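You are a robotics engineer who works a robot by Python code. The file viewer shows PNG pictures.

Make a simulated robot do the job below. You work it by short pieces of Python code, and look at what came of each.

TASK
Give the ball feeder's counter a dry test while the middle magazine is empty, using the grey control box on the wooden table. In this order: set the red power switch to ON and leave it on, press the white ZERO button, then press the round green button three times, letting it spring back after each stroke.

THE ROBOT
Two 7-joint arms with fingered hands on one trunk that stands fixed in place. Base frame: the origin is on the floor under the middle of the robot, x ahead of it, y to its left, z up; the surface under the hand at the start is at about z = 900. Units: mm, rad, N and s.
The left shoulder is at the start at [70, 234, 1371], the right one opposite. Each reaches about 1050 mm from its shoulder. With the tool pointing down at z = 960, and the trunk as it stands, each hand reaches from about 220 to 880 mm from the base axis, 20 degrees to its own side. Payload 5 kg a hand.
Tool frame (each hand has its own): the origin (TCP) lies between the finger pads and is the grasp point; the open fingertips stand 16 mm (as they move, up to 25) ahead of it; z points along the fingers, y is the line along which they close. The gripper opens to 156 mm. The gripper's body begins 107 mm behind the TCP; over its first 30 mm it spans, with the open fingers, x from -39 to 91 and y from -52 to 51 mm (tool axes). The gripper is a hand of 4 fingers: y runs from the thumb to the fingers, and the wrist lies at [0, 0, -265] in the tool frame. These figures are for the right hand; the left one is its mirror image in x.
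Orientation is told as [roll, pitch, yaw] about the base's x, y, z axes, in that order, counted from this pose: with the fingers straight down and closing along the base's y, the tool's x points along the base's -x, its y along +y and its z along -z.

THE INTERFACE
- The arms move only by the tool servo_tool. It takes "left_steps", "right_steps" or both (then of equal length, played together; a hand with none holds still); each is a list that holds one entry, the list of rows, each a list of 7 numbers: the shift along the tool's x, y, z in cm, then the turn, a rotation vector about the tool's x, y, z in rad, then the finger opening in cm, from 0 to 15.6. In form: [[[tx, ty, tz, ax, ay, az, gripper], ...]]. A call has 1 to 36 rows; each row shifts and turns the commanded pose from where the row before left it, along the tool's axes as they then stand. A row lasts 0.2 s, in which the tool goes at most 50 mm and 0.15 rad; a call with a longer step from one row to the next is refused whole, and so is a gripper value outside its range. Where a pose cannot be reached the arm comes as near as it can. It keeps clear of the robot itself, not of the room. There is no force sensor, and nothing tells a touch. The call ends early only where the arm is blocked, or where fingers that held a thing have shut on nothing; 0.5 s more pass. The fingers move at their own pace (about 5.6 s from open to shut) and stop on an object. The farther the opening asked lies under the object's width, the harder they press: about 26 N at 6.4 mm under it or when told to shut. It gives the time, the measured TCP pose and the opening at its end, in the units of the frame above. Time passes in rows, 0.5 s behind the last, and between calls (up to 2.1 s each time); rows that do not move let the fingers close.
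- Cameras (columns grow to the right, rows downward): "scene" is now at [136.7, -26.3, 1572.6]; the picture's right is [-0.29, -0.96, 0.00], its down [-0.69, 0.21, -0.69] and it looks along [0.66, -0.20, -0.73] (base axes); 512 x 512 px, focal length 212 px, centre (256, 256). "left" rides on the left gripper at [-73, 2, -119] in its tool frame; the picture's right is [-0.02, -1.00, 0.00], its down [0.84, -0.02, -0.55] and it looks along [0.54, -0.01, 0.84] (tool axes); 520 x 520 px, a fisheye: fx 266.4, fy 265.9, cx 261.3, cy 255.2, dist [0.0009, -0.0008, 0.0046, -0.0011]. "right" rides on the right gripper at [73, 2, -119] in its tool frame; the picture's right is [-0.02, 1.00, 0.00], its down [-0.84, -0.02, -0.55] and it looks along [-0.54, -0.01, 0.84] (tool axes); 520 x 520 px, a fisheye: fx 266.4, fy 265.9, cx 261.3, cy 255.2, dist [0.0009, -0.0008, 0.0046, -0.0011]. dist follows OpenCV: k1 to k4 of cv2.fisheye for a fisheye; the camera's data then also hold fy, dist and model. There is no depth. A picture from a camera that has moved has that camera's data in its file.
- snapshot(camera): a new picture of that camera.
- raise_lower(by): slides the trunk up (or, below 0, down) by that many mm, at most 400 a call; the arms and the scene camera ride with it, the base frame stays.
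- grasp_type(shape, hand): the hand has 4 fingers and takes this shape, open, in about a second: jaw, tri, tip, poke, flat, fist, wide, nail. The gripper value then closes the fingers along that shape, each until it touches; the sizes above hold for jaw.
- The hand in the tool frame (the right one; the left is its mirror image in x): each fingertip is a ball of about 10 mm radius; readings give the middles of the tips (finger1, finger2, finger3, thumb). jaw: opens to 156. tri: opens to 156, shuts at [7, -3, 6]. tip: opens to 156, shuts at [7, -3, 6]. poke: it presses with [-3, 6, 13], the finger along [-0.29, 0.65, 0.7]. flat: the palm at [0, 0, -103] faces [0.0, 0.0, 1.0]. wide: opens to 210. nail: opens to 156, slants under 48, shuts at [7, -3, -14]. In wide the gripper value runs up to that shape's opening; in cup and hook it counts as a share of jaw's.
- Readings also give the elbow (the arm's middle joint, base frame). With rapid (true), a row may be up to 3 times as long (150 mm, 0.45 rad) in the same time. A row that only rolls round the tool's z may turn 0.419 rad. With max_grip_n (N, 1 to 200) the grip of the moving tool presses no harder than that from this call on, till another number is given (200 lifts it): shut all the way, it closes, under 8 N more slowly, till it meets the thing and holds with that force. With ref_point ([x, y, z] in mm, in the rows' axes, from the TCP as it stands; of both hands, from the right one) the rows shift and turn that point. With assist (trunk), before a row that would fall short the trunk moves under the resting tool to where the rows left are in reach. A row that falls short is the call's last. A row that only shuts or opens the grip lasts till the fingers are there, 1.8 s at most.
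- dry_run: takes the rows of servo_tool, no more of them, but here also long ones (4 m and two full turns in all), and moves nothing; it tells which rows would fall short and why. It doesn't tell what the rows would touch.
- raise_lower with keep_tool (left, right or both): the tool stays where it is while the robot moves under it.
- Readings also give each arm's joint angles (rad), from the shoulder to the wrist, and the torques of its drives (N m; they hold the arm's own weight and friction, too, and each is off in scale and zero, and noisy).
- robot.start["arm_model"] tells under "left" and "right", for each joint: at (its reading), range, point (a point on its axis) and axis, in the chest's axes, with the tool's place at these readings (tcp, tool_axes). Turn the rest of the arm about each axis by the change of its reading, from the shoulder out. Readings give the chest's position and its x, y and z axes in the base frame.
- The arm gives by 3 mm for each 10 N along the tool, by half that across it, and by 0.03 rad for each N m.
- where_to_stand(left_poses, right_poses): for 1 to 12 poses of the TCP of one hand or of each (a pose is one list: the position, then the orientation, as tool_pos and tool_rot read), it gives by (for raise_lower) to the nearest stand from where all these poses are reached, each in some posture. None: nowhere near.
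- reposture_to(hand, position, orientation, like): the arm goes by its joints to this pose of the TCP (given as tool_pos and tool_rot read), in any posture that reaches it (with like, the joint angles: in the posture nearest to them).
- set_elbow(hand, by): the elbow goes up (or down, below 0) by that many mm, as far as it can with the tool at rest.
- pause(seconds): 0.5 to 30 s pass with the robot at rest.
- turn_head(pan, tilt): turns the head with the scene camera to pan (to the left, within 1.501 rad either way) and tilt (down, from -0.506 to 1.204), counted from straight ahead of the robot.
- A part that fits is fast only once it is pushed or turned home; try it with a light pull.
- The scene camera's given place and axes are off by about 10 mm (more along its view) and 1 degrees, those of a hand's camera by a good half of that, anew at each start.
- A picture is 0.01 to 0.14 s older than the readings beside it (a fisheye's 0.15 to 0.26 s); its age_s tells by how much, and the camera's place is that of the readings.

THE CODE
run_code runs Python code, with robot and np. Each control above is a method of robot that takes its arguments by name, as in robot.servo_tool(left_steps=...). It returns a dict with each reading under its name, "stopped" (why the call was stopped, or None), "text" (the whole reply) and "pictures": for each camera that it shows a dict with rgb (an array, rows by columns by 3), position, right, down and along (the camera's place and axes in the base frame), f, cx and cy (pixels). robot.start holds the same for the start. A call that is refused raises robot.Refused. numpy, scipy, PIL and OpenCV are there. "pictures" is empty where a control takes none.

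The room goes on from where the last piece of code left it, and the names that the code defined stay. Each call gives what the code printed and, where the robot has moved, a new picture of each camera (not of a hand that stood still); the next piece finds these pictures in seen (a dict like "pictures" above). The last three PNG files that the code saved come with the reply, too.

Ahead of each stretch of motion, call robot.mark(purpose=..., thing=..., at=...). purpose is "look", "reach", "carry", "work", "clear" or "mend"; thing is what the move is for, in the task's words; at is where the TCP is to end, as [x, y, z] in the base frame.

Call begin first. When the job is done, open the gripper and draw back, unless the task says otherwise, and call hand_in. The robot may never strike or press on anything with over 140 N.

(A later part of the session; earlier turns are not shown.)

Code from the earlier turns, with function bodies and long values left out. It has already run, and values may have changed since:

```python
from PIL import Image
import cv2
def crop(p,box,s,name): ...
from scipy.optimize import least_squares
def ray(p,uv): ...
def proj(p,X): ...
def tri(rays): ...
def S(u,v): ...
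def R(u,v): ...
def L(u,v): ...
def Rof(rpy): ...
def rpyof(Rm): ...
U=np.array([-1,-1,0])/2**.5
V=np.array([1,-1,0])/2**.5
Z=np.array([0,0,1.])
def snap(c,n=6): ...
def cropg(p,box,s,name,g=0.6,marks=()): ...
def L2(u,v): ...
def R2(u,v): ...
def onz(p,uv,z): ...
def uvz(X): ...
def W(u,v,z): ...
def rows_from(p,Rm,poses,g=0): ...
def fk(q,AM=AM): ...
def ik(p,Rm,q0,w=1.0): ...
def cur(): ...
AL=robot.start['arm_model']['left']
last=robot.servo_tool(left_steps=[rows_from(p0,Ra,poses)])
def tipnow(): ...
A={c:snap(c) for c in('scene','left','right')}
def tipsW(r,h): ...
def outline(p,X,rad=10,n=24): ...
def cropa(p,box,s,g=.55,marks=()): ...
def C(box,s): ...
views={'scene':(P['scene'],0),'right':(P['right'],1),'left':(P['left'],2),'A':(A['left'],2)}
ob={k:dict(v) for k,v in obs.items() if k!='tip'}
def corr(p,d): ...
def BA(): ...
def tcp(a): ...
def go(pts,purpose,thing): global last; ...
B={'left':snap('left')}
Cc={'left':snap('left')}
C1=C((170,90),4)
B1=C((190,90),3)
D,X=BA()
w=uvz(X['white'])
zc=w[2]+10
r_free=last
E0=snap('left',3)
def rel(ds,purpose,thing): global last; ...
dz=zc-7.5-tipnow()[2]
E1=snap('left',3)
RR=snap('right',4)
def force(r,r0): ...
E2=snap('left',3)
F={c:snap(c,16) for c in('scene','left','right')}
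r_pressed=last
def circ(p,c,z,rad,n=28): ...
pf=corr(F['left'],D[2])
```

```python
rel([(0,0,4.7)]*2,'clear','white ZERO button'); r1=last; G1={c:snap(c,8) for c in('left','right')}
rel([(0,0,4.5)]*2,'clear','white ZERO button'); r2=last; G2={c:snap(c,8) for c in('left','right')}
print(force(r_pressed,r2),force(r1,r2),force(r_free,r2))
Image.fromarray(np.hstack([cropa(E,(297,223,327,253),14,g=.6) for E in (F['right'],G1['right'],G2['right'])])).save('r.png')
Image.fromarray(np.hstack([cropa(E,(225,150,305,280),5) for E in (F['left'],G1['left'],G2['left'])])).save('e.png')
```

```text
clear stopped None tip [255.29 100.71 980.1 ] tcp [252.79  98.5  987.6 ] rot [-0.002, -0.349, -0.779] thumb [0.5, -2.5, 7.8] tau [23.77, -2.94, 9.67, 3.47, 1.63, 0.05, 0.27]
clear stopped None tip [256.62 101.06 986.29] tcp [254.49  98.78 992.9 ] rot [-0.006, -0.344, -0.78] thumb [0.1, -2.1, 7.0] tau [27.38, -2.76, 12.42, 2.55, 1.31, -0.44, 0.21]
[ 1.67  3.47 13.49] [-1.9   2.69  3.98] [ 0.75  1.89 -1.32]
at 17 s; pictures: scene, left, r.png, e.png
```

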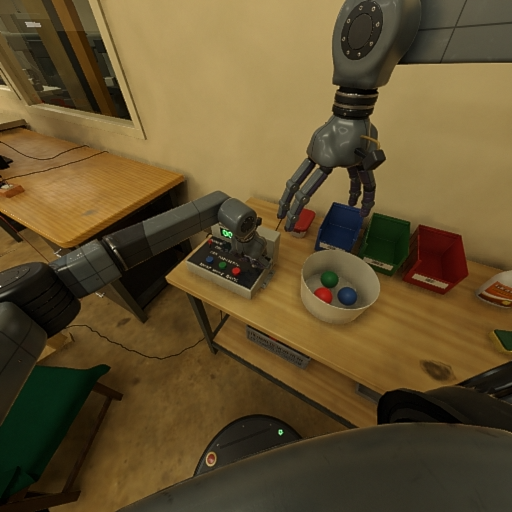

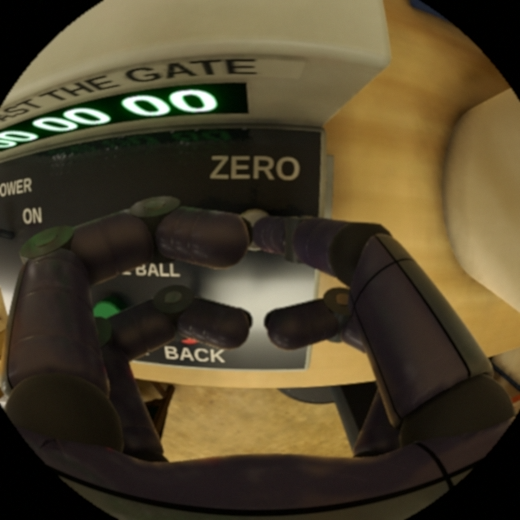

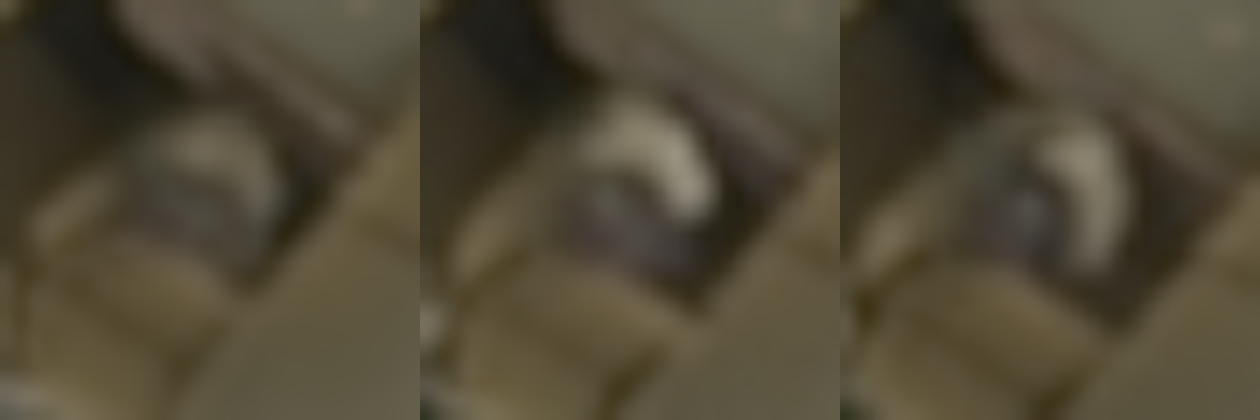

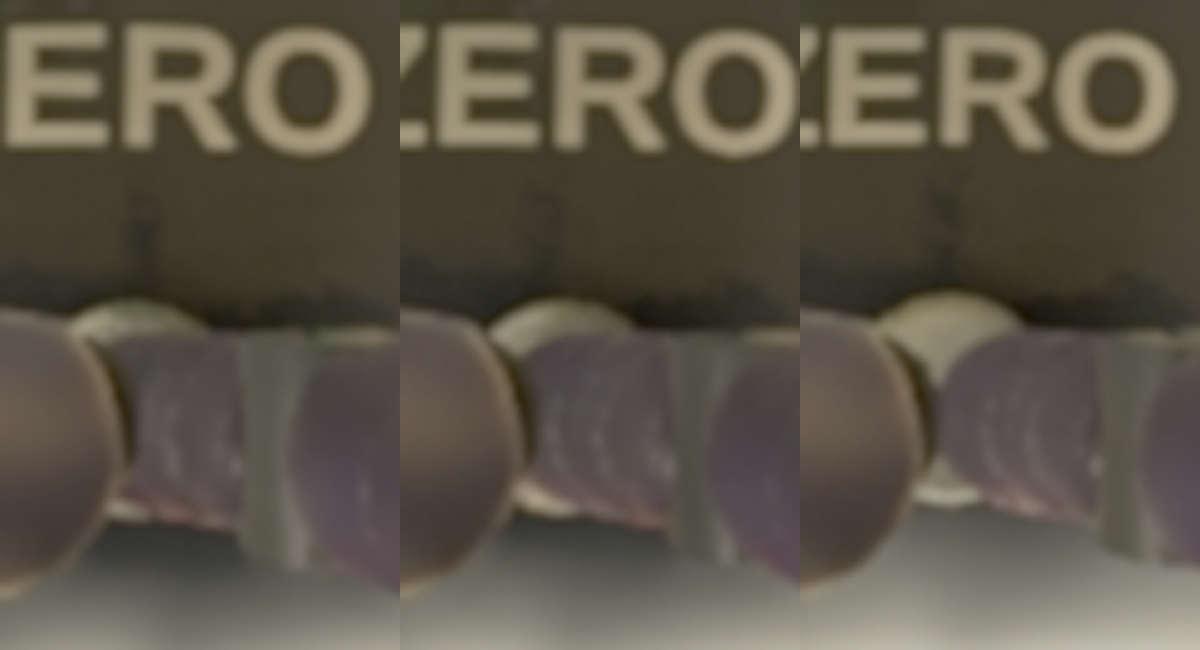

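```python
print(last['text'])
def rect(p,z,c,half=20,s=10):
    g=(np.arange(2*half*s)+.5)/s-half
    gg=np.linspace(g[0],g[-1],21)
    M=np.array([[proj(p,W(c[0]+a,c[1]-b,z)) for a in gg] for b in gg])
    from scipy.ndimage import zoom
    mx=zoom(M[...,0],len(g)/21,order=1).astype('f4');my=zoom(M[...,1],len(g)/21,order=1).astype('f4')
    a=cv2.remap(p['rgbf'].astype('f4'),mx,my,cv2.INTER_CUBIC)
    a=(255*(np.clip(a,0,255)/a.max())**.8).astype(np.uint8).copy()
    cv2.circle(a,(half*s,half*s),12*s,(0,255,255),1); return a
pa=corr(A['right'],D[1]); c0=uvz(onz(pa,(297+288/20-.5,223+292/20-.5),972))
top=np.hstack([rect(corr(E,D[1]),972,c0,18,9) for E in (A['right'],F['right'],G1['right'],G2['right'])])
bot=np.hstack([rect(corr(E,D[2]),972,(251.5,99.5),18,9) for E in (Cc['left'],F['left'],G1['left'],G2['left'])])
Image.fromarray(np.vstack([top,bot])).save('r.png')
```

```text
time_s: 17.5
left_tool_pos: [645.9, -174.8, 992.9]
left_tool_rot: [-0.006, -0.344, -0.78]
left_grip_width: 0.0
left_shape: poke
left_fingertips: [[-22.0, 12.7, -40.0], [21.7, 13.1, -39.4], [21.8, -12.4, -40.1], [0.1, -2.1, 7.0]]
left_joint angles: [1.29, 0.208, -1.473, 1.274, -1.941, 1.194, -1.272]
left_joint torques: [27.38, -2.76, 12.42, 2.55, 1.31, -0.44, 0.21]
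left_elbow: [407.8, 273.1, 1276.6]
right_tool_pos: [459.5, -275.5, 1313.2]
right_tool_rot: [0.0, -0.001, -0.002]
right_grip_width: 154.8
right_shape: jaw
right_fingertips: [[22.9, 88.1, 6.4], [-22.3, 88.4, 6.2], [-21.6, -87.0, 5.7], [21.8, -87.5, 6.4]]
right_joint angles: [-0.03, 2.187, 0.283, 1.991, -0.916, 1.517, 2.073]
right_joint torques: [11.82, 10.55, 9.93, -6.97, 1.32, 0.24, 0.05]
right_elbow: [109.8, -513.6, 1580.2]
left joints allow a turn about the tool's z of: [1.745, -4.712]
trunk travel left (down, up): [-756.0, 184.0]
chest position: [1.2, -0.4, 1370.4]
chest axes: [[1.0, -0.0001, -0.0002], [0.0001, 1.0, 0.0002], [0.0002, -0.0002, 1.0]]
head pan, tilt: [-0.295, 0.813]
at 17 s; pictures: r.png
```

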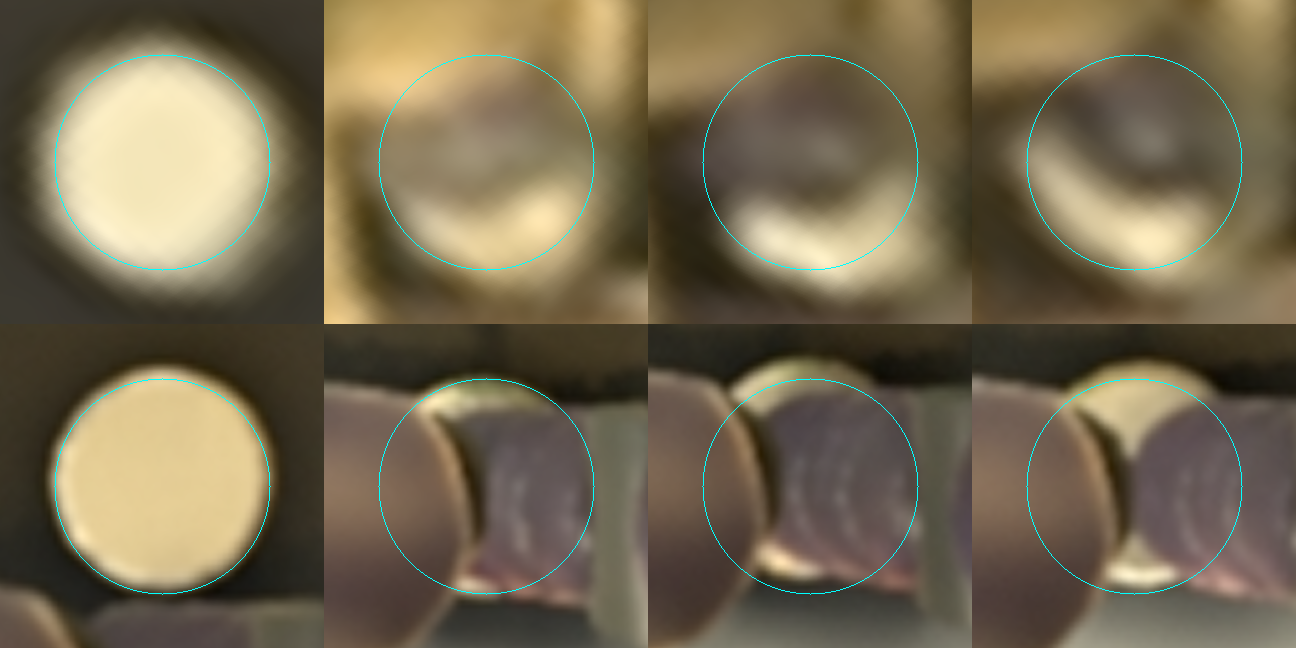

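```python
TIP=np.array([0,-1.,6.6])
go([(252,99,996),(236,89,1005),(208,73,1010),(178,55,1009),(156,42,1003),(147,36.3,995),(147,36.3,989)],'reach','round green button')
H=snap('left',4); ph=corr(H,D[2])
cropg(ph,(110,100,420,340),4,'h.png',marks=[proj(ph,X[k]) for k in X]+circ(ph,(147,36.3),971,15,12))
```

```text
reach stopped None tip [144.86  38.   989.59] rot [-0.001, -0.354, -0.781] thumb [-0.6, 0.3, 6.2] tau [27.76, -0.28, 12.7, 2.56, 1.3, -0.54, 0.24]
at 19 s; pictures: scene, left, h.png
```

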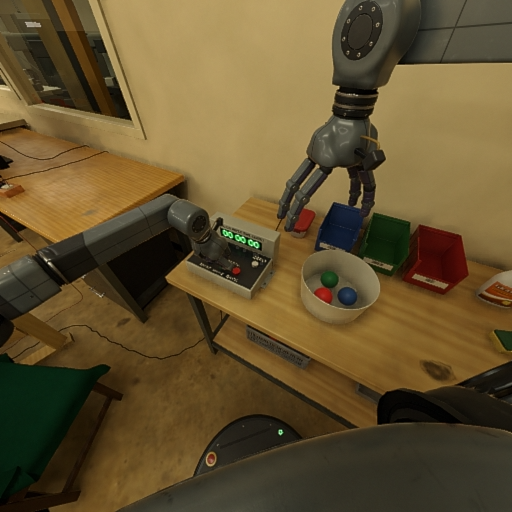

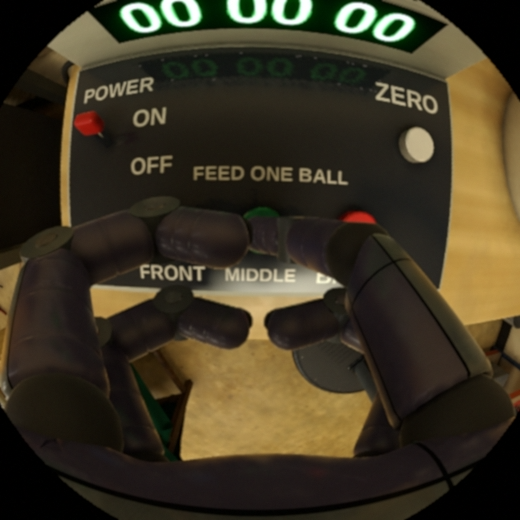

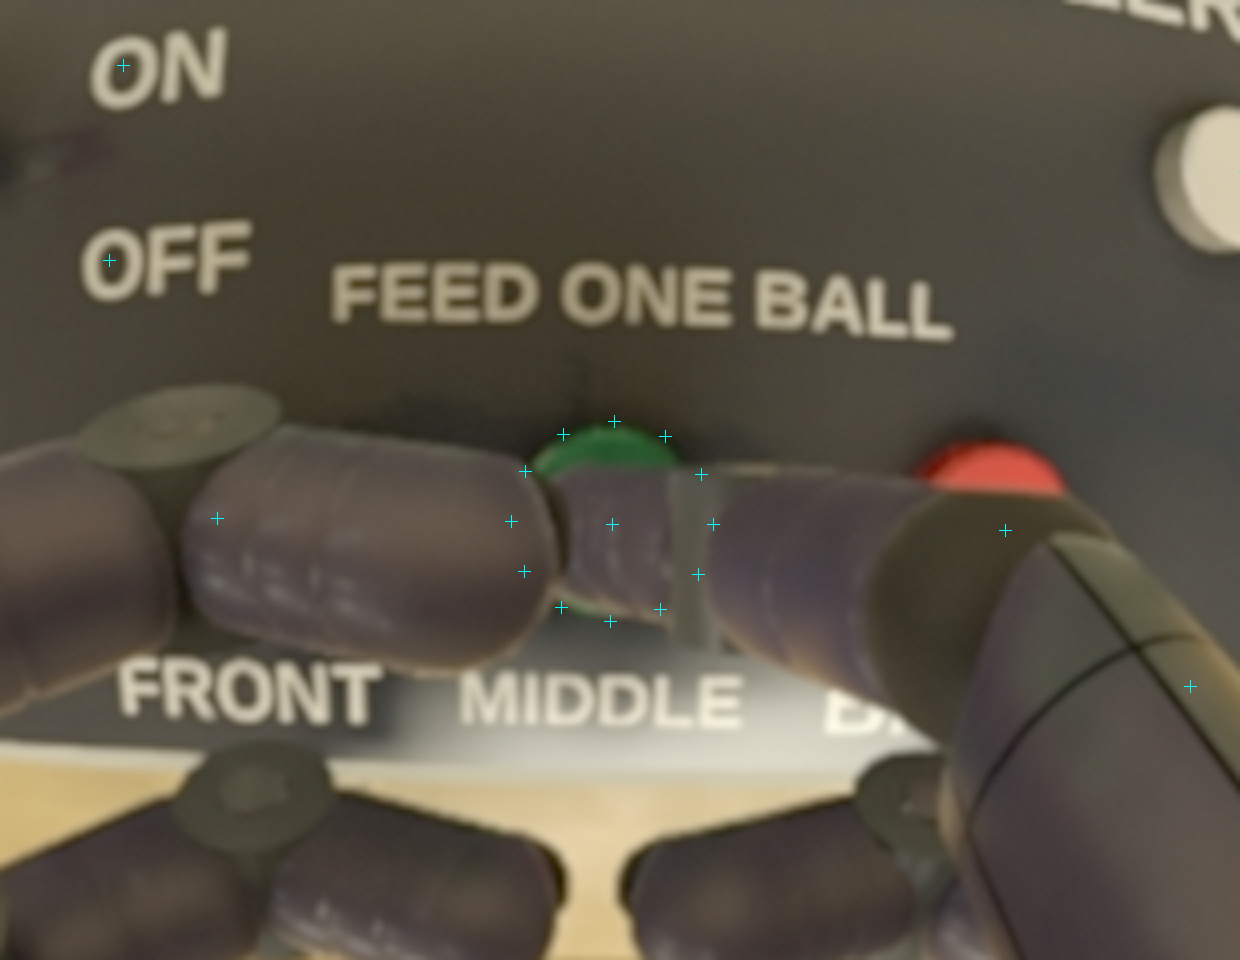

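```python
rf=last
rel([(0,-.5,-5),(0,0,-5),(0,0,-4.5),(0,0,-3)],'work','round green button'); print(force(last,rf))
I1={c:snap(c,2) for c in('left','scene')}
rel([(0,0,6),(0,0,8),(0,0,7)],'clear','round green button')
I2={c:snap(c,2) for c in('left','scene')}
Image.fromarray(np.hstack([cropa(E['left'],(80,0,440,300),2,g=.7) for E in (I1,I2)])).save('e.png')
Image.fromarray(np.hstack([cropa(E['scene'],(205,210,285,290),8,g=.9) for E in (I1,I2)])).save('s.png')
```

```text
work stopped None tip [145.4   37.15 978.68] tcp [147.5   35.07 984.2 ] rot [0.0, -0.361, -0.784] thumb [0.0, 2.1, 5.9] tau [20.84, 2.43, 7.24, 0.53, 0.18, 0.86, 0.3]
[ 1.52  1.9  10.52]
clear stopped None tip [147.43  36.96 992.25] tcp [146.72  34.58 998.4 ] rot [-0.002, -0.354, -0.781] thumb [-0.1, -0.7, 6.6] tau [27.66, -0.51, 12.64, 2.47, 1.38, -0.46, 0.19]
at 22 s; pictures: scene, left, e.png, s.png
```

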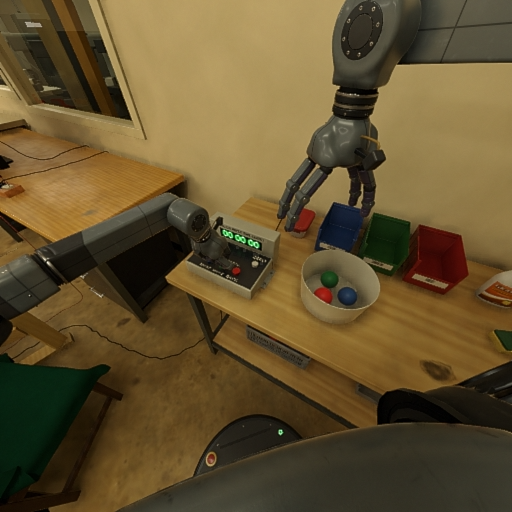

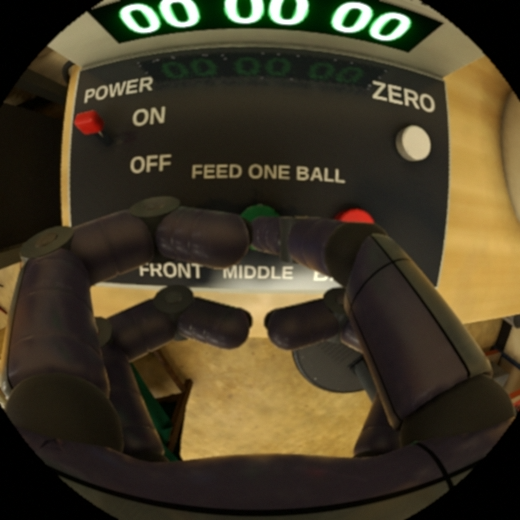

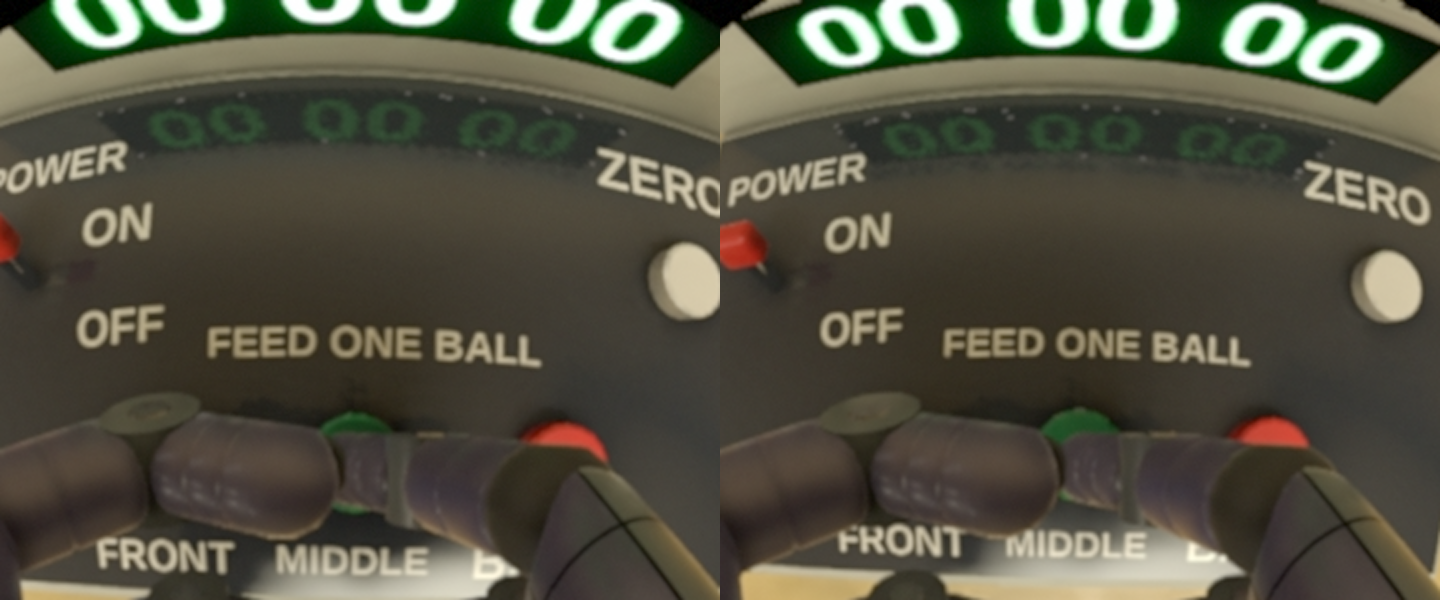

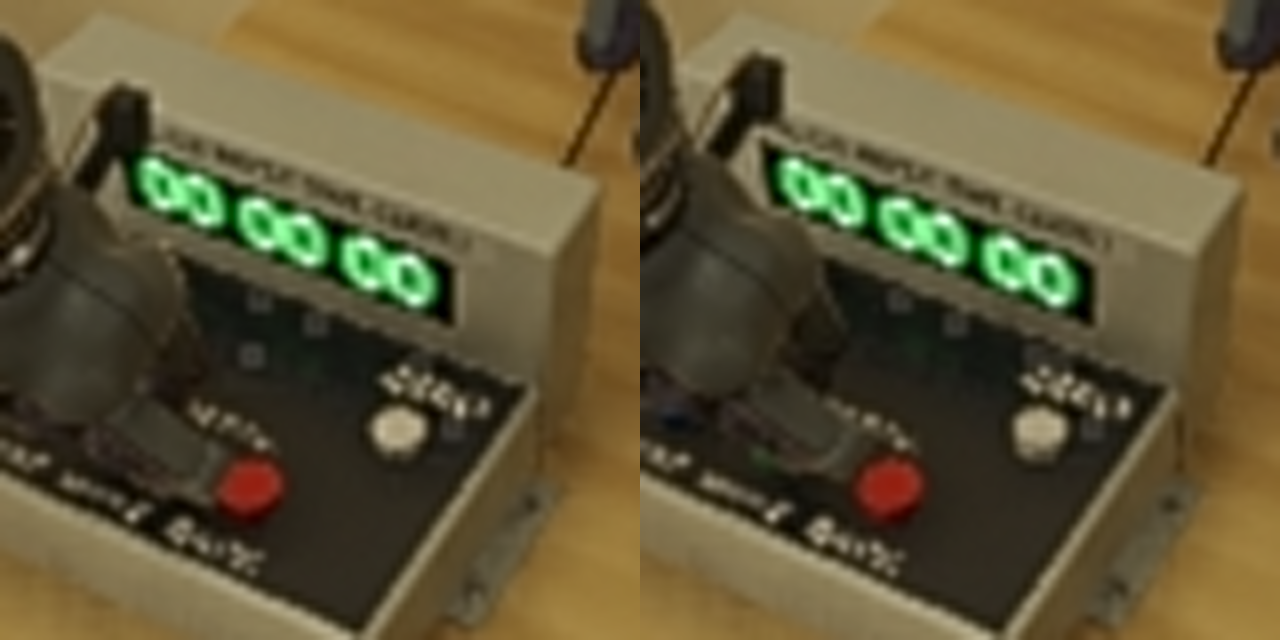

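```python
Image.fromarray(np.hstack([rect(corr(E,D[2]),972,(146.5,36.5),22,9) for E in (H,I1['left'],I2['left'])])).save('r.png')
from scipy.ndimage import map_coordinates
def greenfit(p,z=972):
    p=corr(p,D[2]); a=p['rgbf']; G=a[...,1]-(a[...,0]+a[...,2])/2
    c=np.array([146.5,36.5]); pts=[]; out=[]
    for deg in list(range(55,130,8))+list(range(248,285,6)):
        t=np.radians(deg); rs=np.arange(11.5,19,.1)
        uv=np.array([proj(p,W(c[0]+r*np.cos(t),c[1]+r*np.sin(t),z)) for r in rs])
        v=map_coordinates(G,[uv[:,1],uv[:,0]],order=3); i=np.argmin(np.gradient(v))
        out.append(rs[i]); pts.append(c+rs[i]*np.array([np.cos(t),np.sin(t)]))
    pts=np.array(pts); s=least_squares(lambda x:np.linalg.norm(pts-x[:2],axis=1)-x[2],[*c,14],loss='soft_l1',f_scale=.2)
    return s.x,np.array(out)
for E in (H,I1['left'],I2['left']): print(*greenfit(E))
```

```text
[146.52  36.12  14.24] [13.8 13.9 13.9 14.  13.9 13.9 13.8 13.9 13.8 14.  14.6 14.5 14.6 14.9
 14.2 14.5 16.5]
[148.53  35.3   13.92] [13.7 13.7 13.3 12.9 12.9 12.5 12.2 11.8 11.8 11.7 14.4 14.3 14.6 14.6
 15.  15.3 15.5]
[147.18  36.27  14.4 ] [14.5 14.5 14.2 14.1 14.1 14.3 14.4 13.8 14.1 13.9 13.7 13.9 14.1 14.5
 15.7 17.2 16.2]
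at 22 s; pictures: r.png
```

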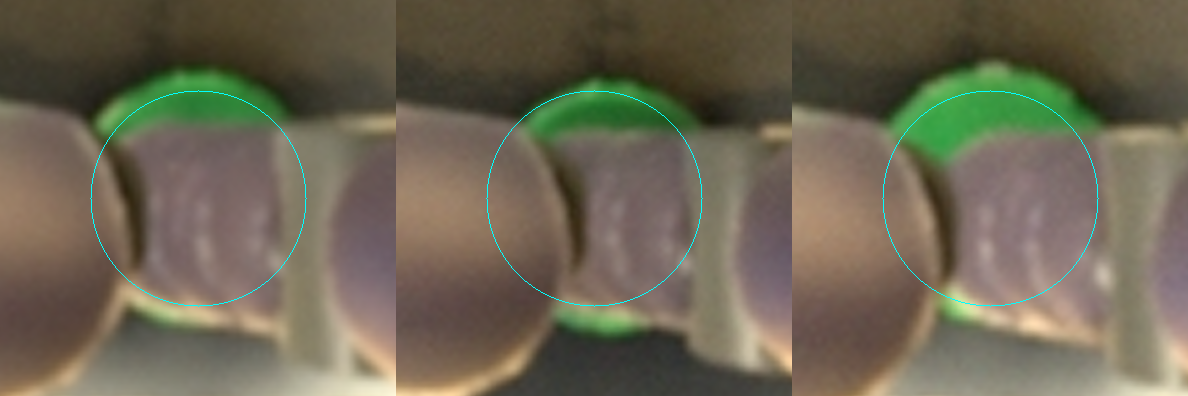

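```python
K=[]
for k in (2,3):
    rel([(0,0,-6.5),(0,0,-6.5),(0,0,-5),(0,0,-3.5)],'work','round green button'); print(k,force(last,rf))
    K.append(snap('left',4))
    rel([(0,0,6),(0,0,8),(0,0,7.5)],'clear','round green button'); print(force(last,rf))
    K.append(snap('left',4))
for E in K: print(greenfit(E)[0])
Image.fromarray(np.hstack([rect(corr(E,D[2]),972,(146.5,36.5),20,8) for E in K])).save('r.png')
```

```text
work stopped None tip [146.45  36.57 980.86] tcp [148.85  35.43 986.2 ] rot [-0.002, -0.36, -0.782] thumb [0.8, 2.4, 5.4] tau [21.39, 3.11, 7.48, 0.1, 0.02, 0.84, 0.3]
2 [ 2.49  2.02 10.04]
clear stopped None tip [145.87  35.45 993.76] tcp [145.66  33.66 999.5 ] rot [-0.002, -0.352, -0.783] thumb [0.3, -0.2, 6.0] tau [27.38, -0.77, 12.7, 2.24, 1.3, -0.49, 0.21]
[-0.09 -1.27  1.  ]
work stopped None tip [147.14  37.34 979.37] tcp [148.85  35.43 984.2 ] rot [-0.001, -0.359, -0.782] thumb [-0.1, 1.7, 5.2] tau [21.24, 2.92, 7.4, 0.38, -0.01, 0.77, 0.3]
3 [ 2.13  2.05 10.09]
clear stopped None tip [147.36  36.15 991.81] tcp [145.95  33.66 999.1 ] rot [-0.003, -0.354, -0.78] thumb [0.2, -1.4, 7.7] tau [27.71, -0.67, 12.8, 2.17, 1.39, -0.42, 0.23]
[ 0.04 -0.96  0.51]
[147.06  36.96  13.9 ]
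[148.49  35.5   15.43]
[147.5   37.18  13.74]
[147.8   36.38  15.19]
at 26 s; pictures: scene, r.png
```

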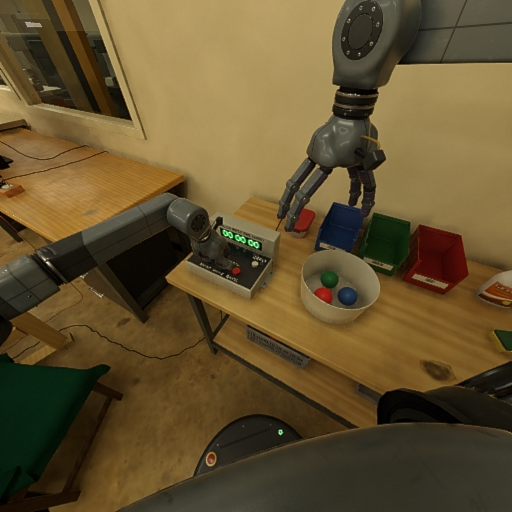

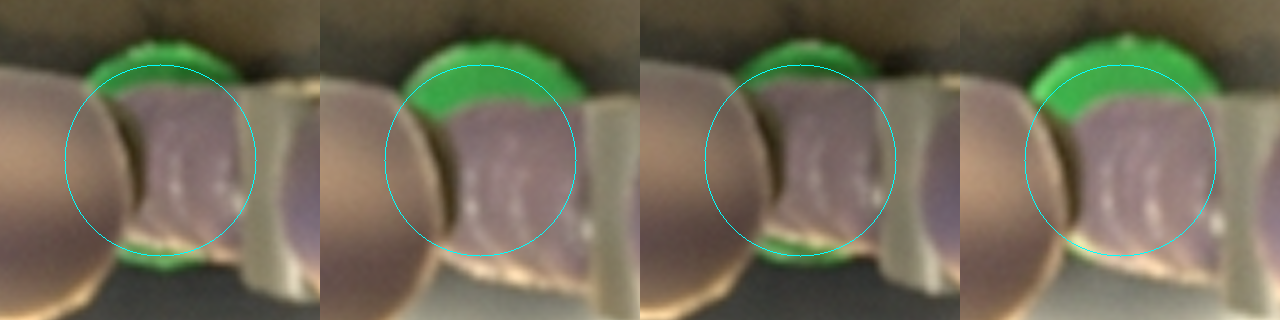

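```python
go([(146,34,1004),(141,26,1030),(131,10,1064),(118,-10,1098),(106,-28,1123),(100,-38,1135)],'clear','control box')
last=robot.grasp_type(shape='jaw',hand='left')
print(last['text'])
Fin={c:snap(c,3) for c in('scene','left')}
cropg(Fin['scene'],(170,195,300,315),7,'s.png',g=.9)
```

```text
clear stopped None tip [  99.11  -38.21 1135.2 ] rot [0.005, -0.347, -0.793] thumb [-0.4, -0.9, 6.1] tau [26.31, 0.49, 13.05, 0.46, 1.43, -0.46, 0.23]
time_s: 28.9
left_tool_pos: [659.2, 34.3, 1141.4]
left_tool_rot: [0.005, -0.346, -0.791]
left_grip_width: 150.9
left_shape: jaw
left_fingertips: [[-22.3, 85.2, 6.8], [21.3, 85.4, 7.4], [22.1, -84.3, 7.2], [-22.0, -83.9, 7.6]]
left_joint angles: [1.415, 0.719, -1.326, 1.618, -1.717, 1.372, -1.485]
left_joint torques: [25.39, 0.97, 13.31, 0.75, 1.41, -0.5, 0.25]
left_elbow: [353.6, 441.9, 1334.1]
right_tool_pos: [459.1, -275.1, 1312.3]
right_tool_rot: [0.0, -0.001, -0.002]
right_grip_width: 154.8
right_shape: jaw
right_fingertips: [[22.9, 88.1, 6.4], [-22.3, 88.4, 6.2], [-21.6, -87.0, 5.7], [21.8, -87.5, 6.4]]
right_joint angles: [-0.031, 2.187, 0.283, 1.991, -0.916, 1.515, 2.073]
right_joint torques: [12.28, 10.19, 9.96, -6.94, 1.35, 0.29, 0.06]
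right_elbow: [109.8, -513.6, 1580.2]
trunk travel left (down, up): [-756.0, 184.0]
chest position: [-0.2, 0.0, 1369.6]
chest axes: [[1.0, 0.0, -0.0002], [0.0, 1.0, 0.0001], [0.0002, -0.0001, 1.0]]
head pan, tilt: [-0.295, 0.813]
at 29 s; pictures: scene, left, s.png
```

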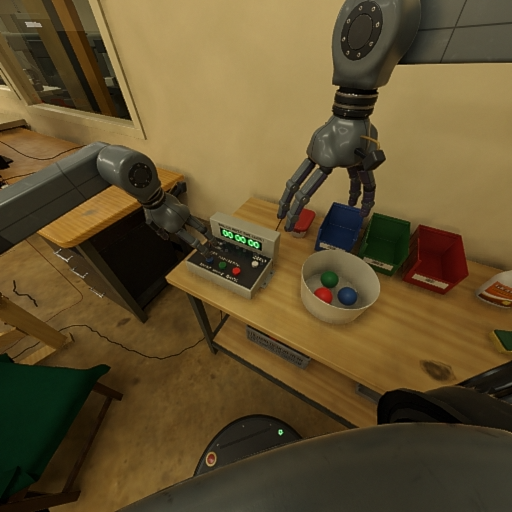

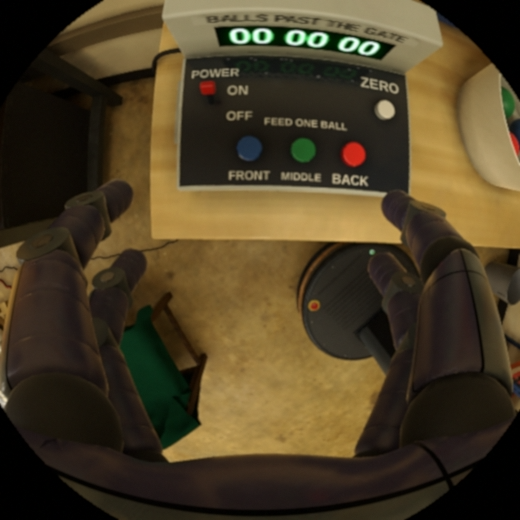

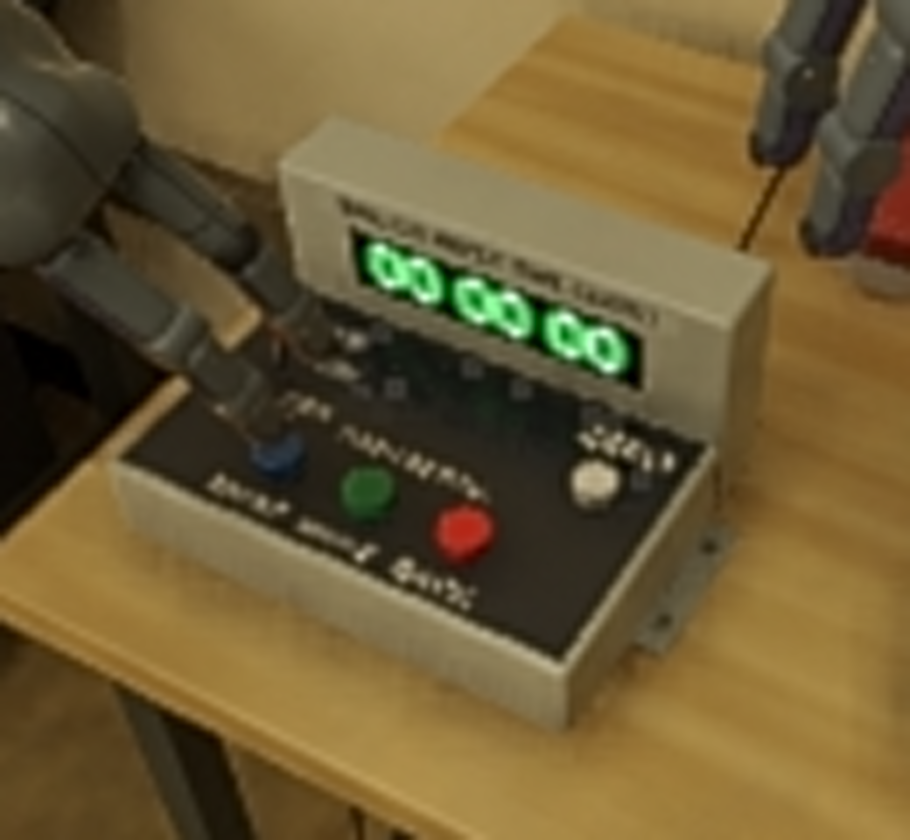

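Request:
hand_in()

```text
Handed in.
```

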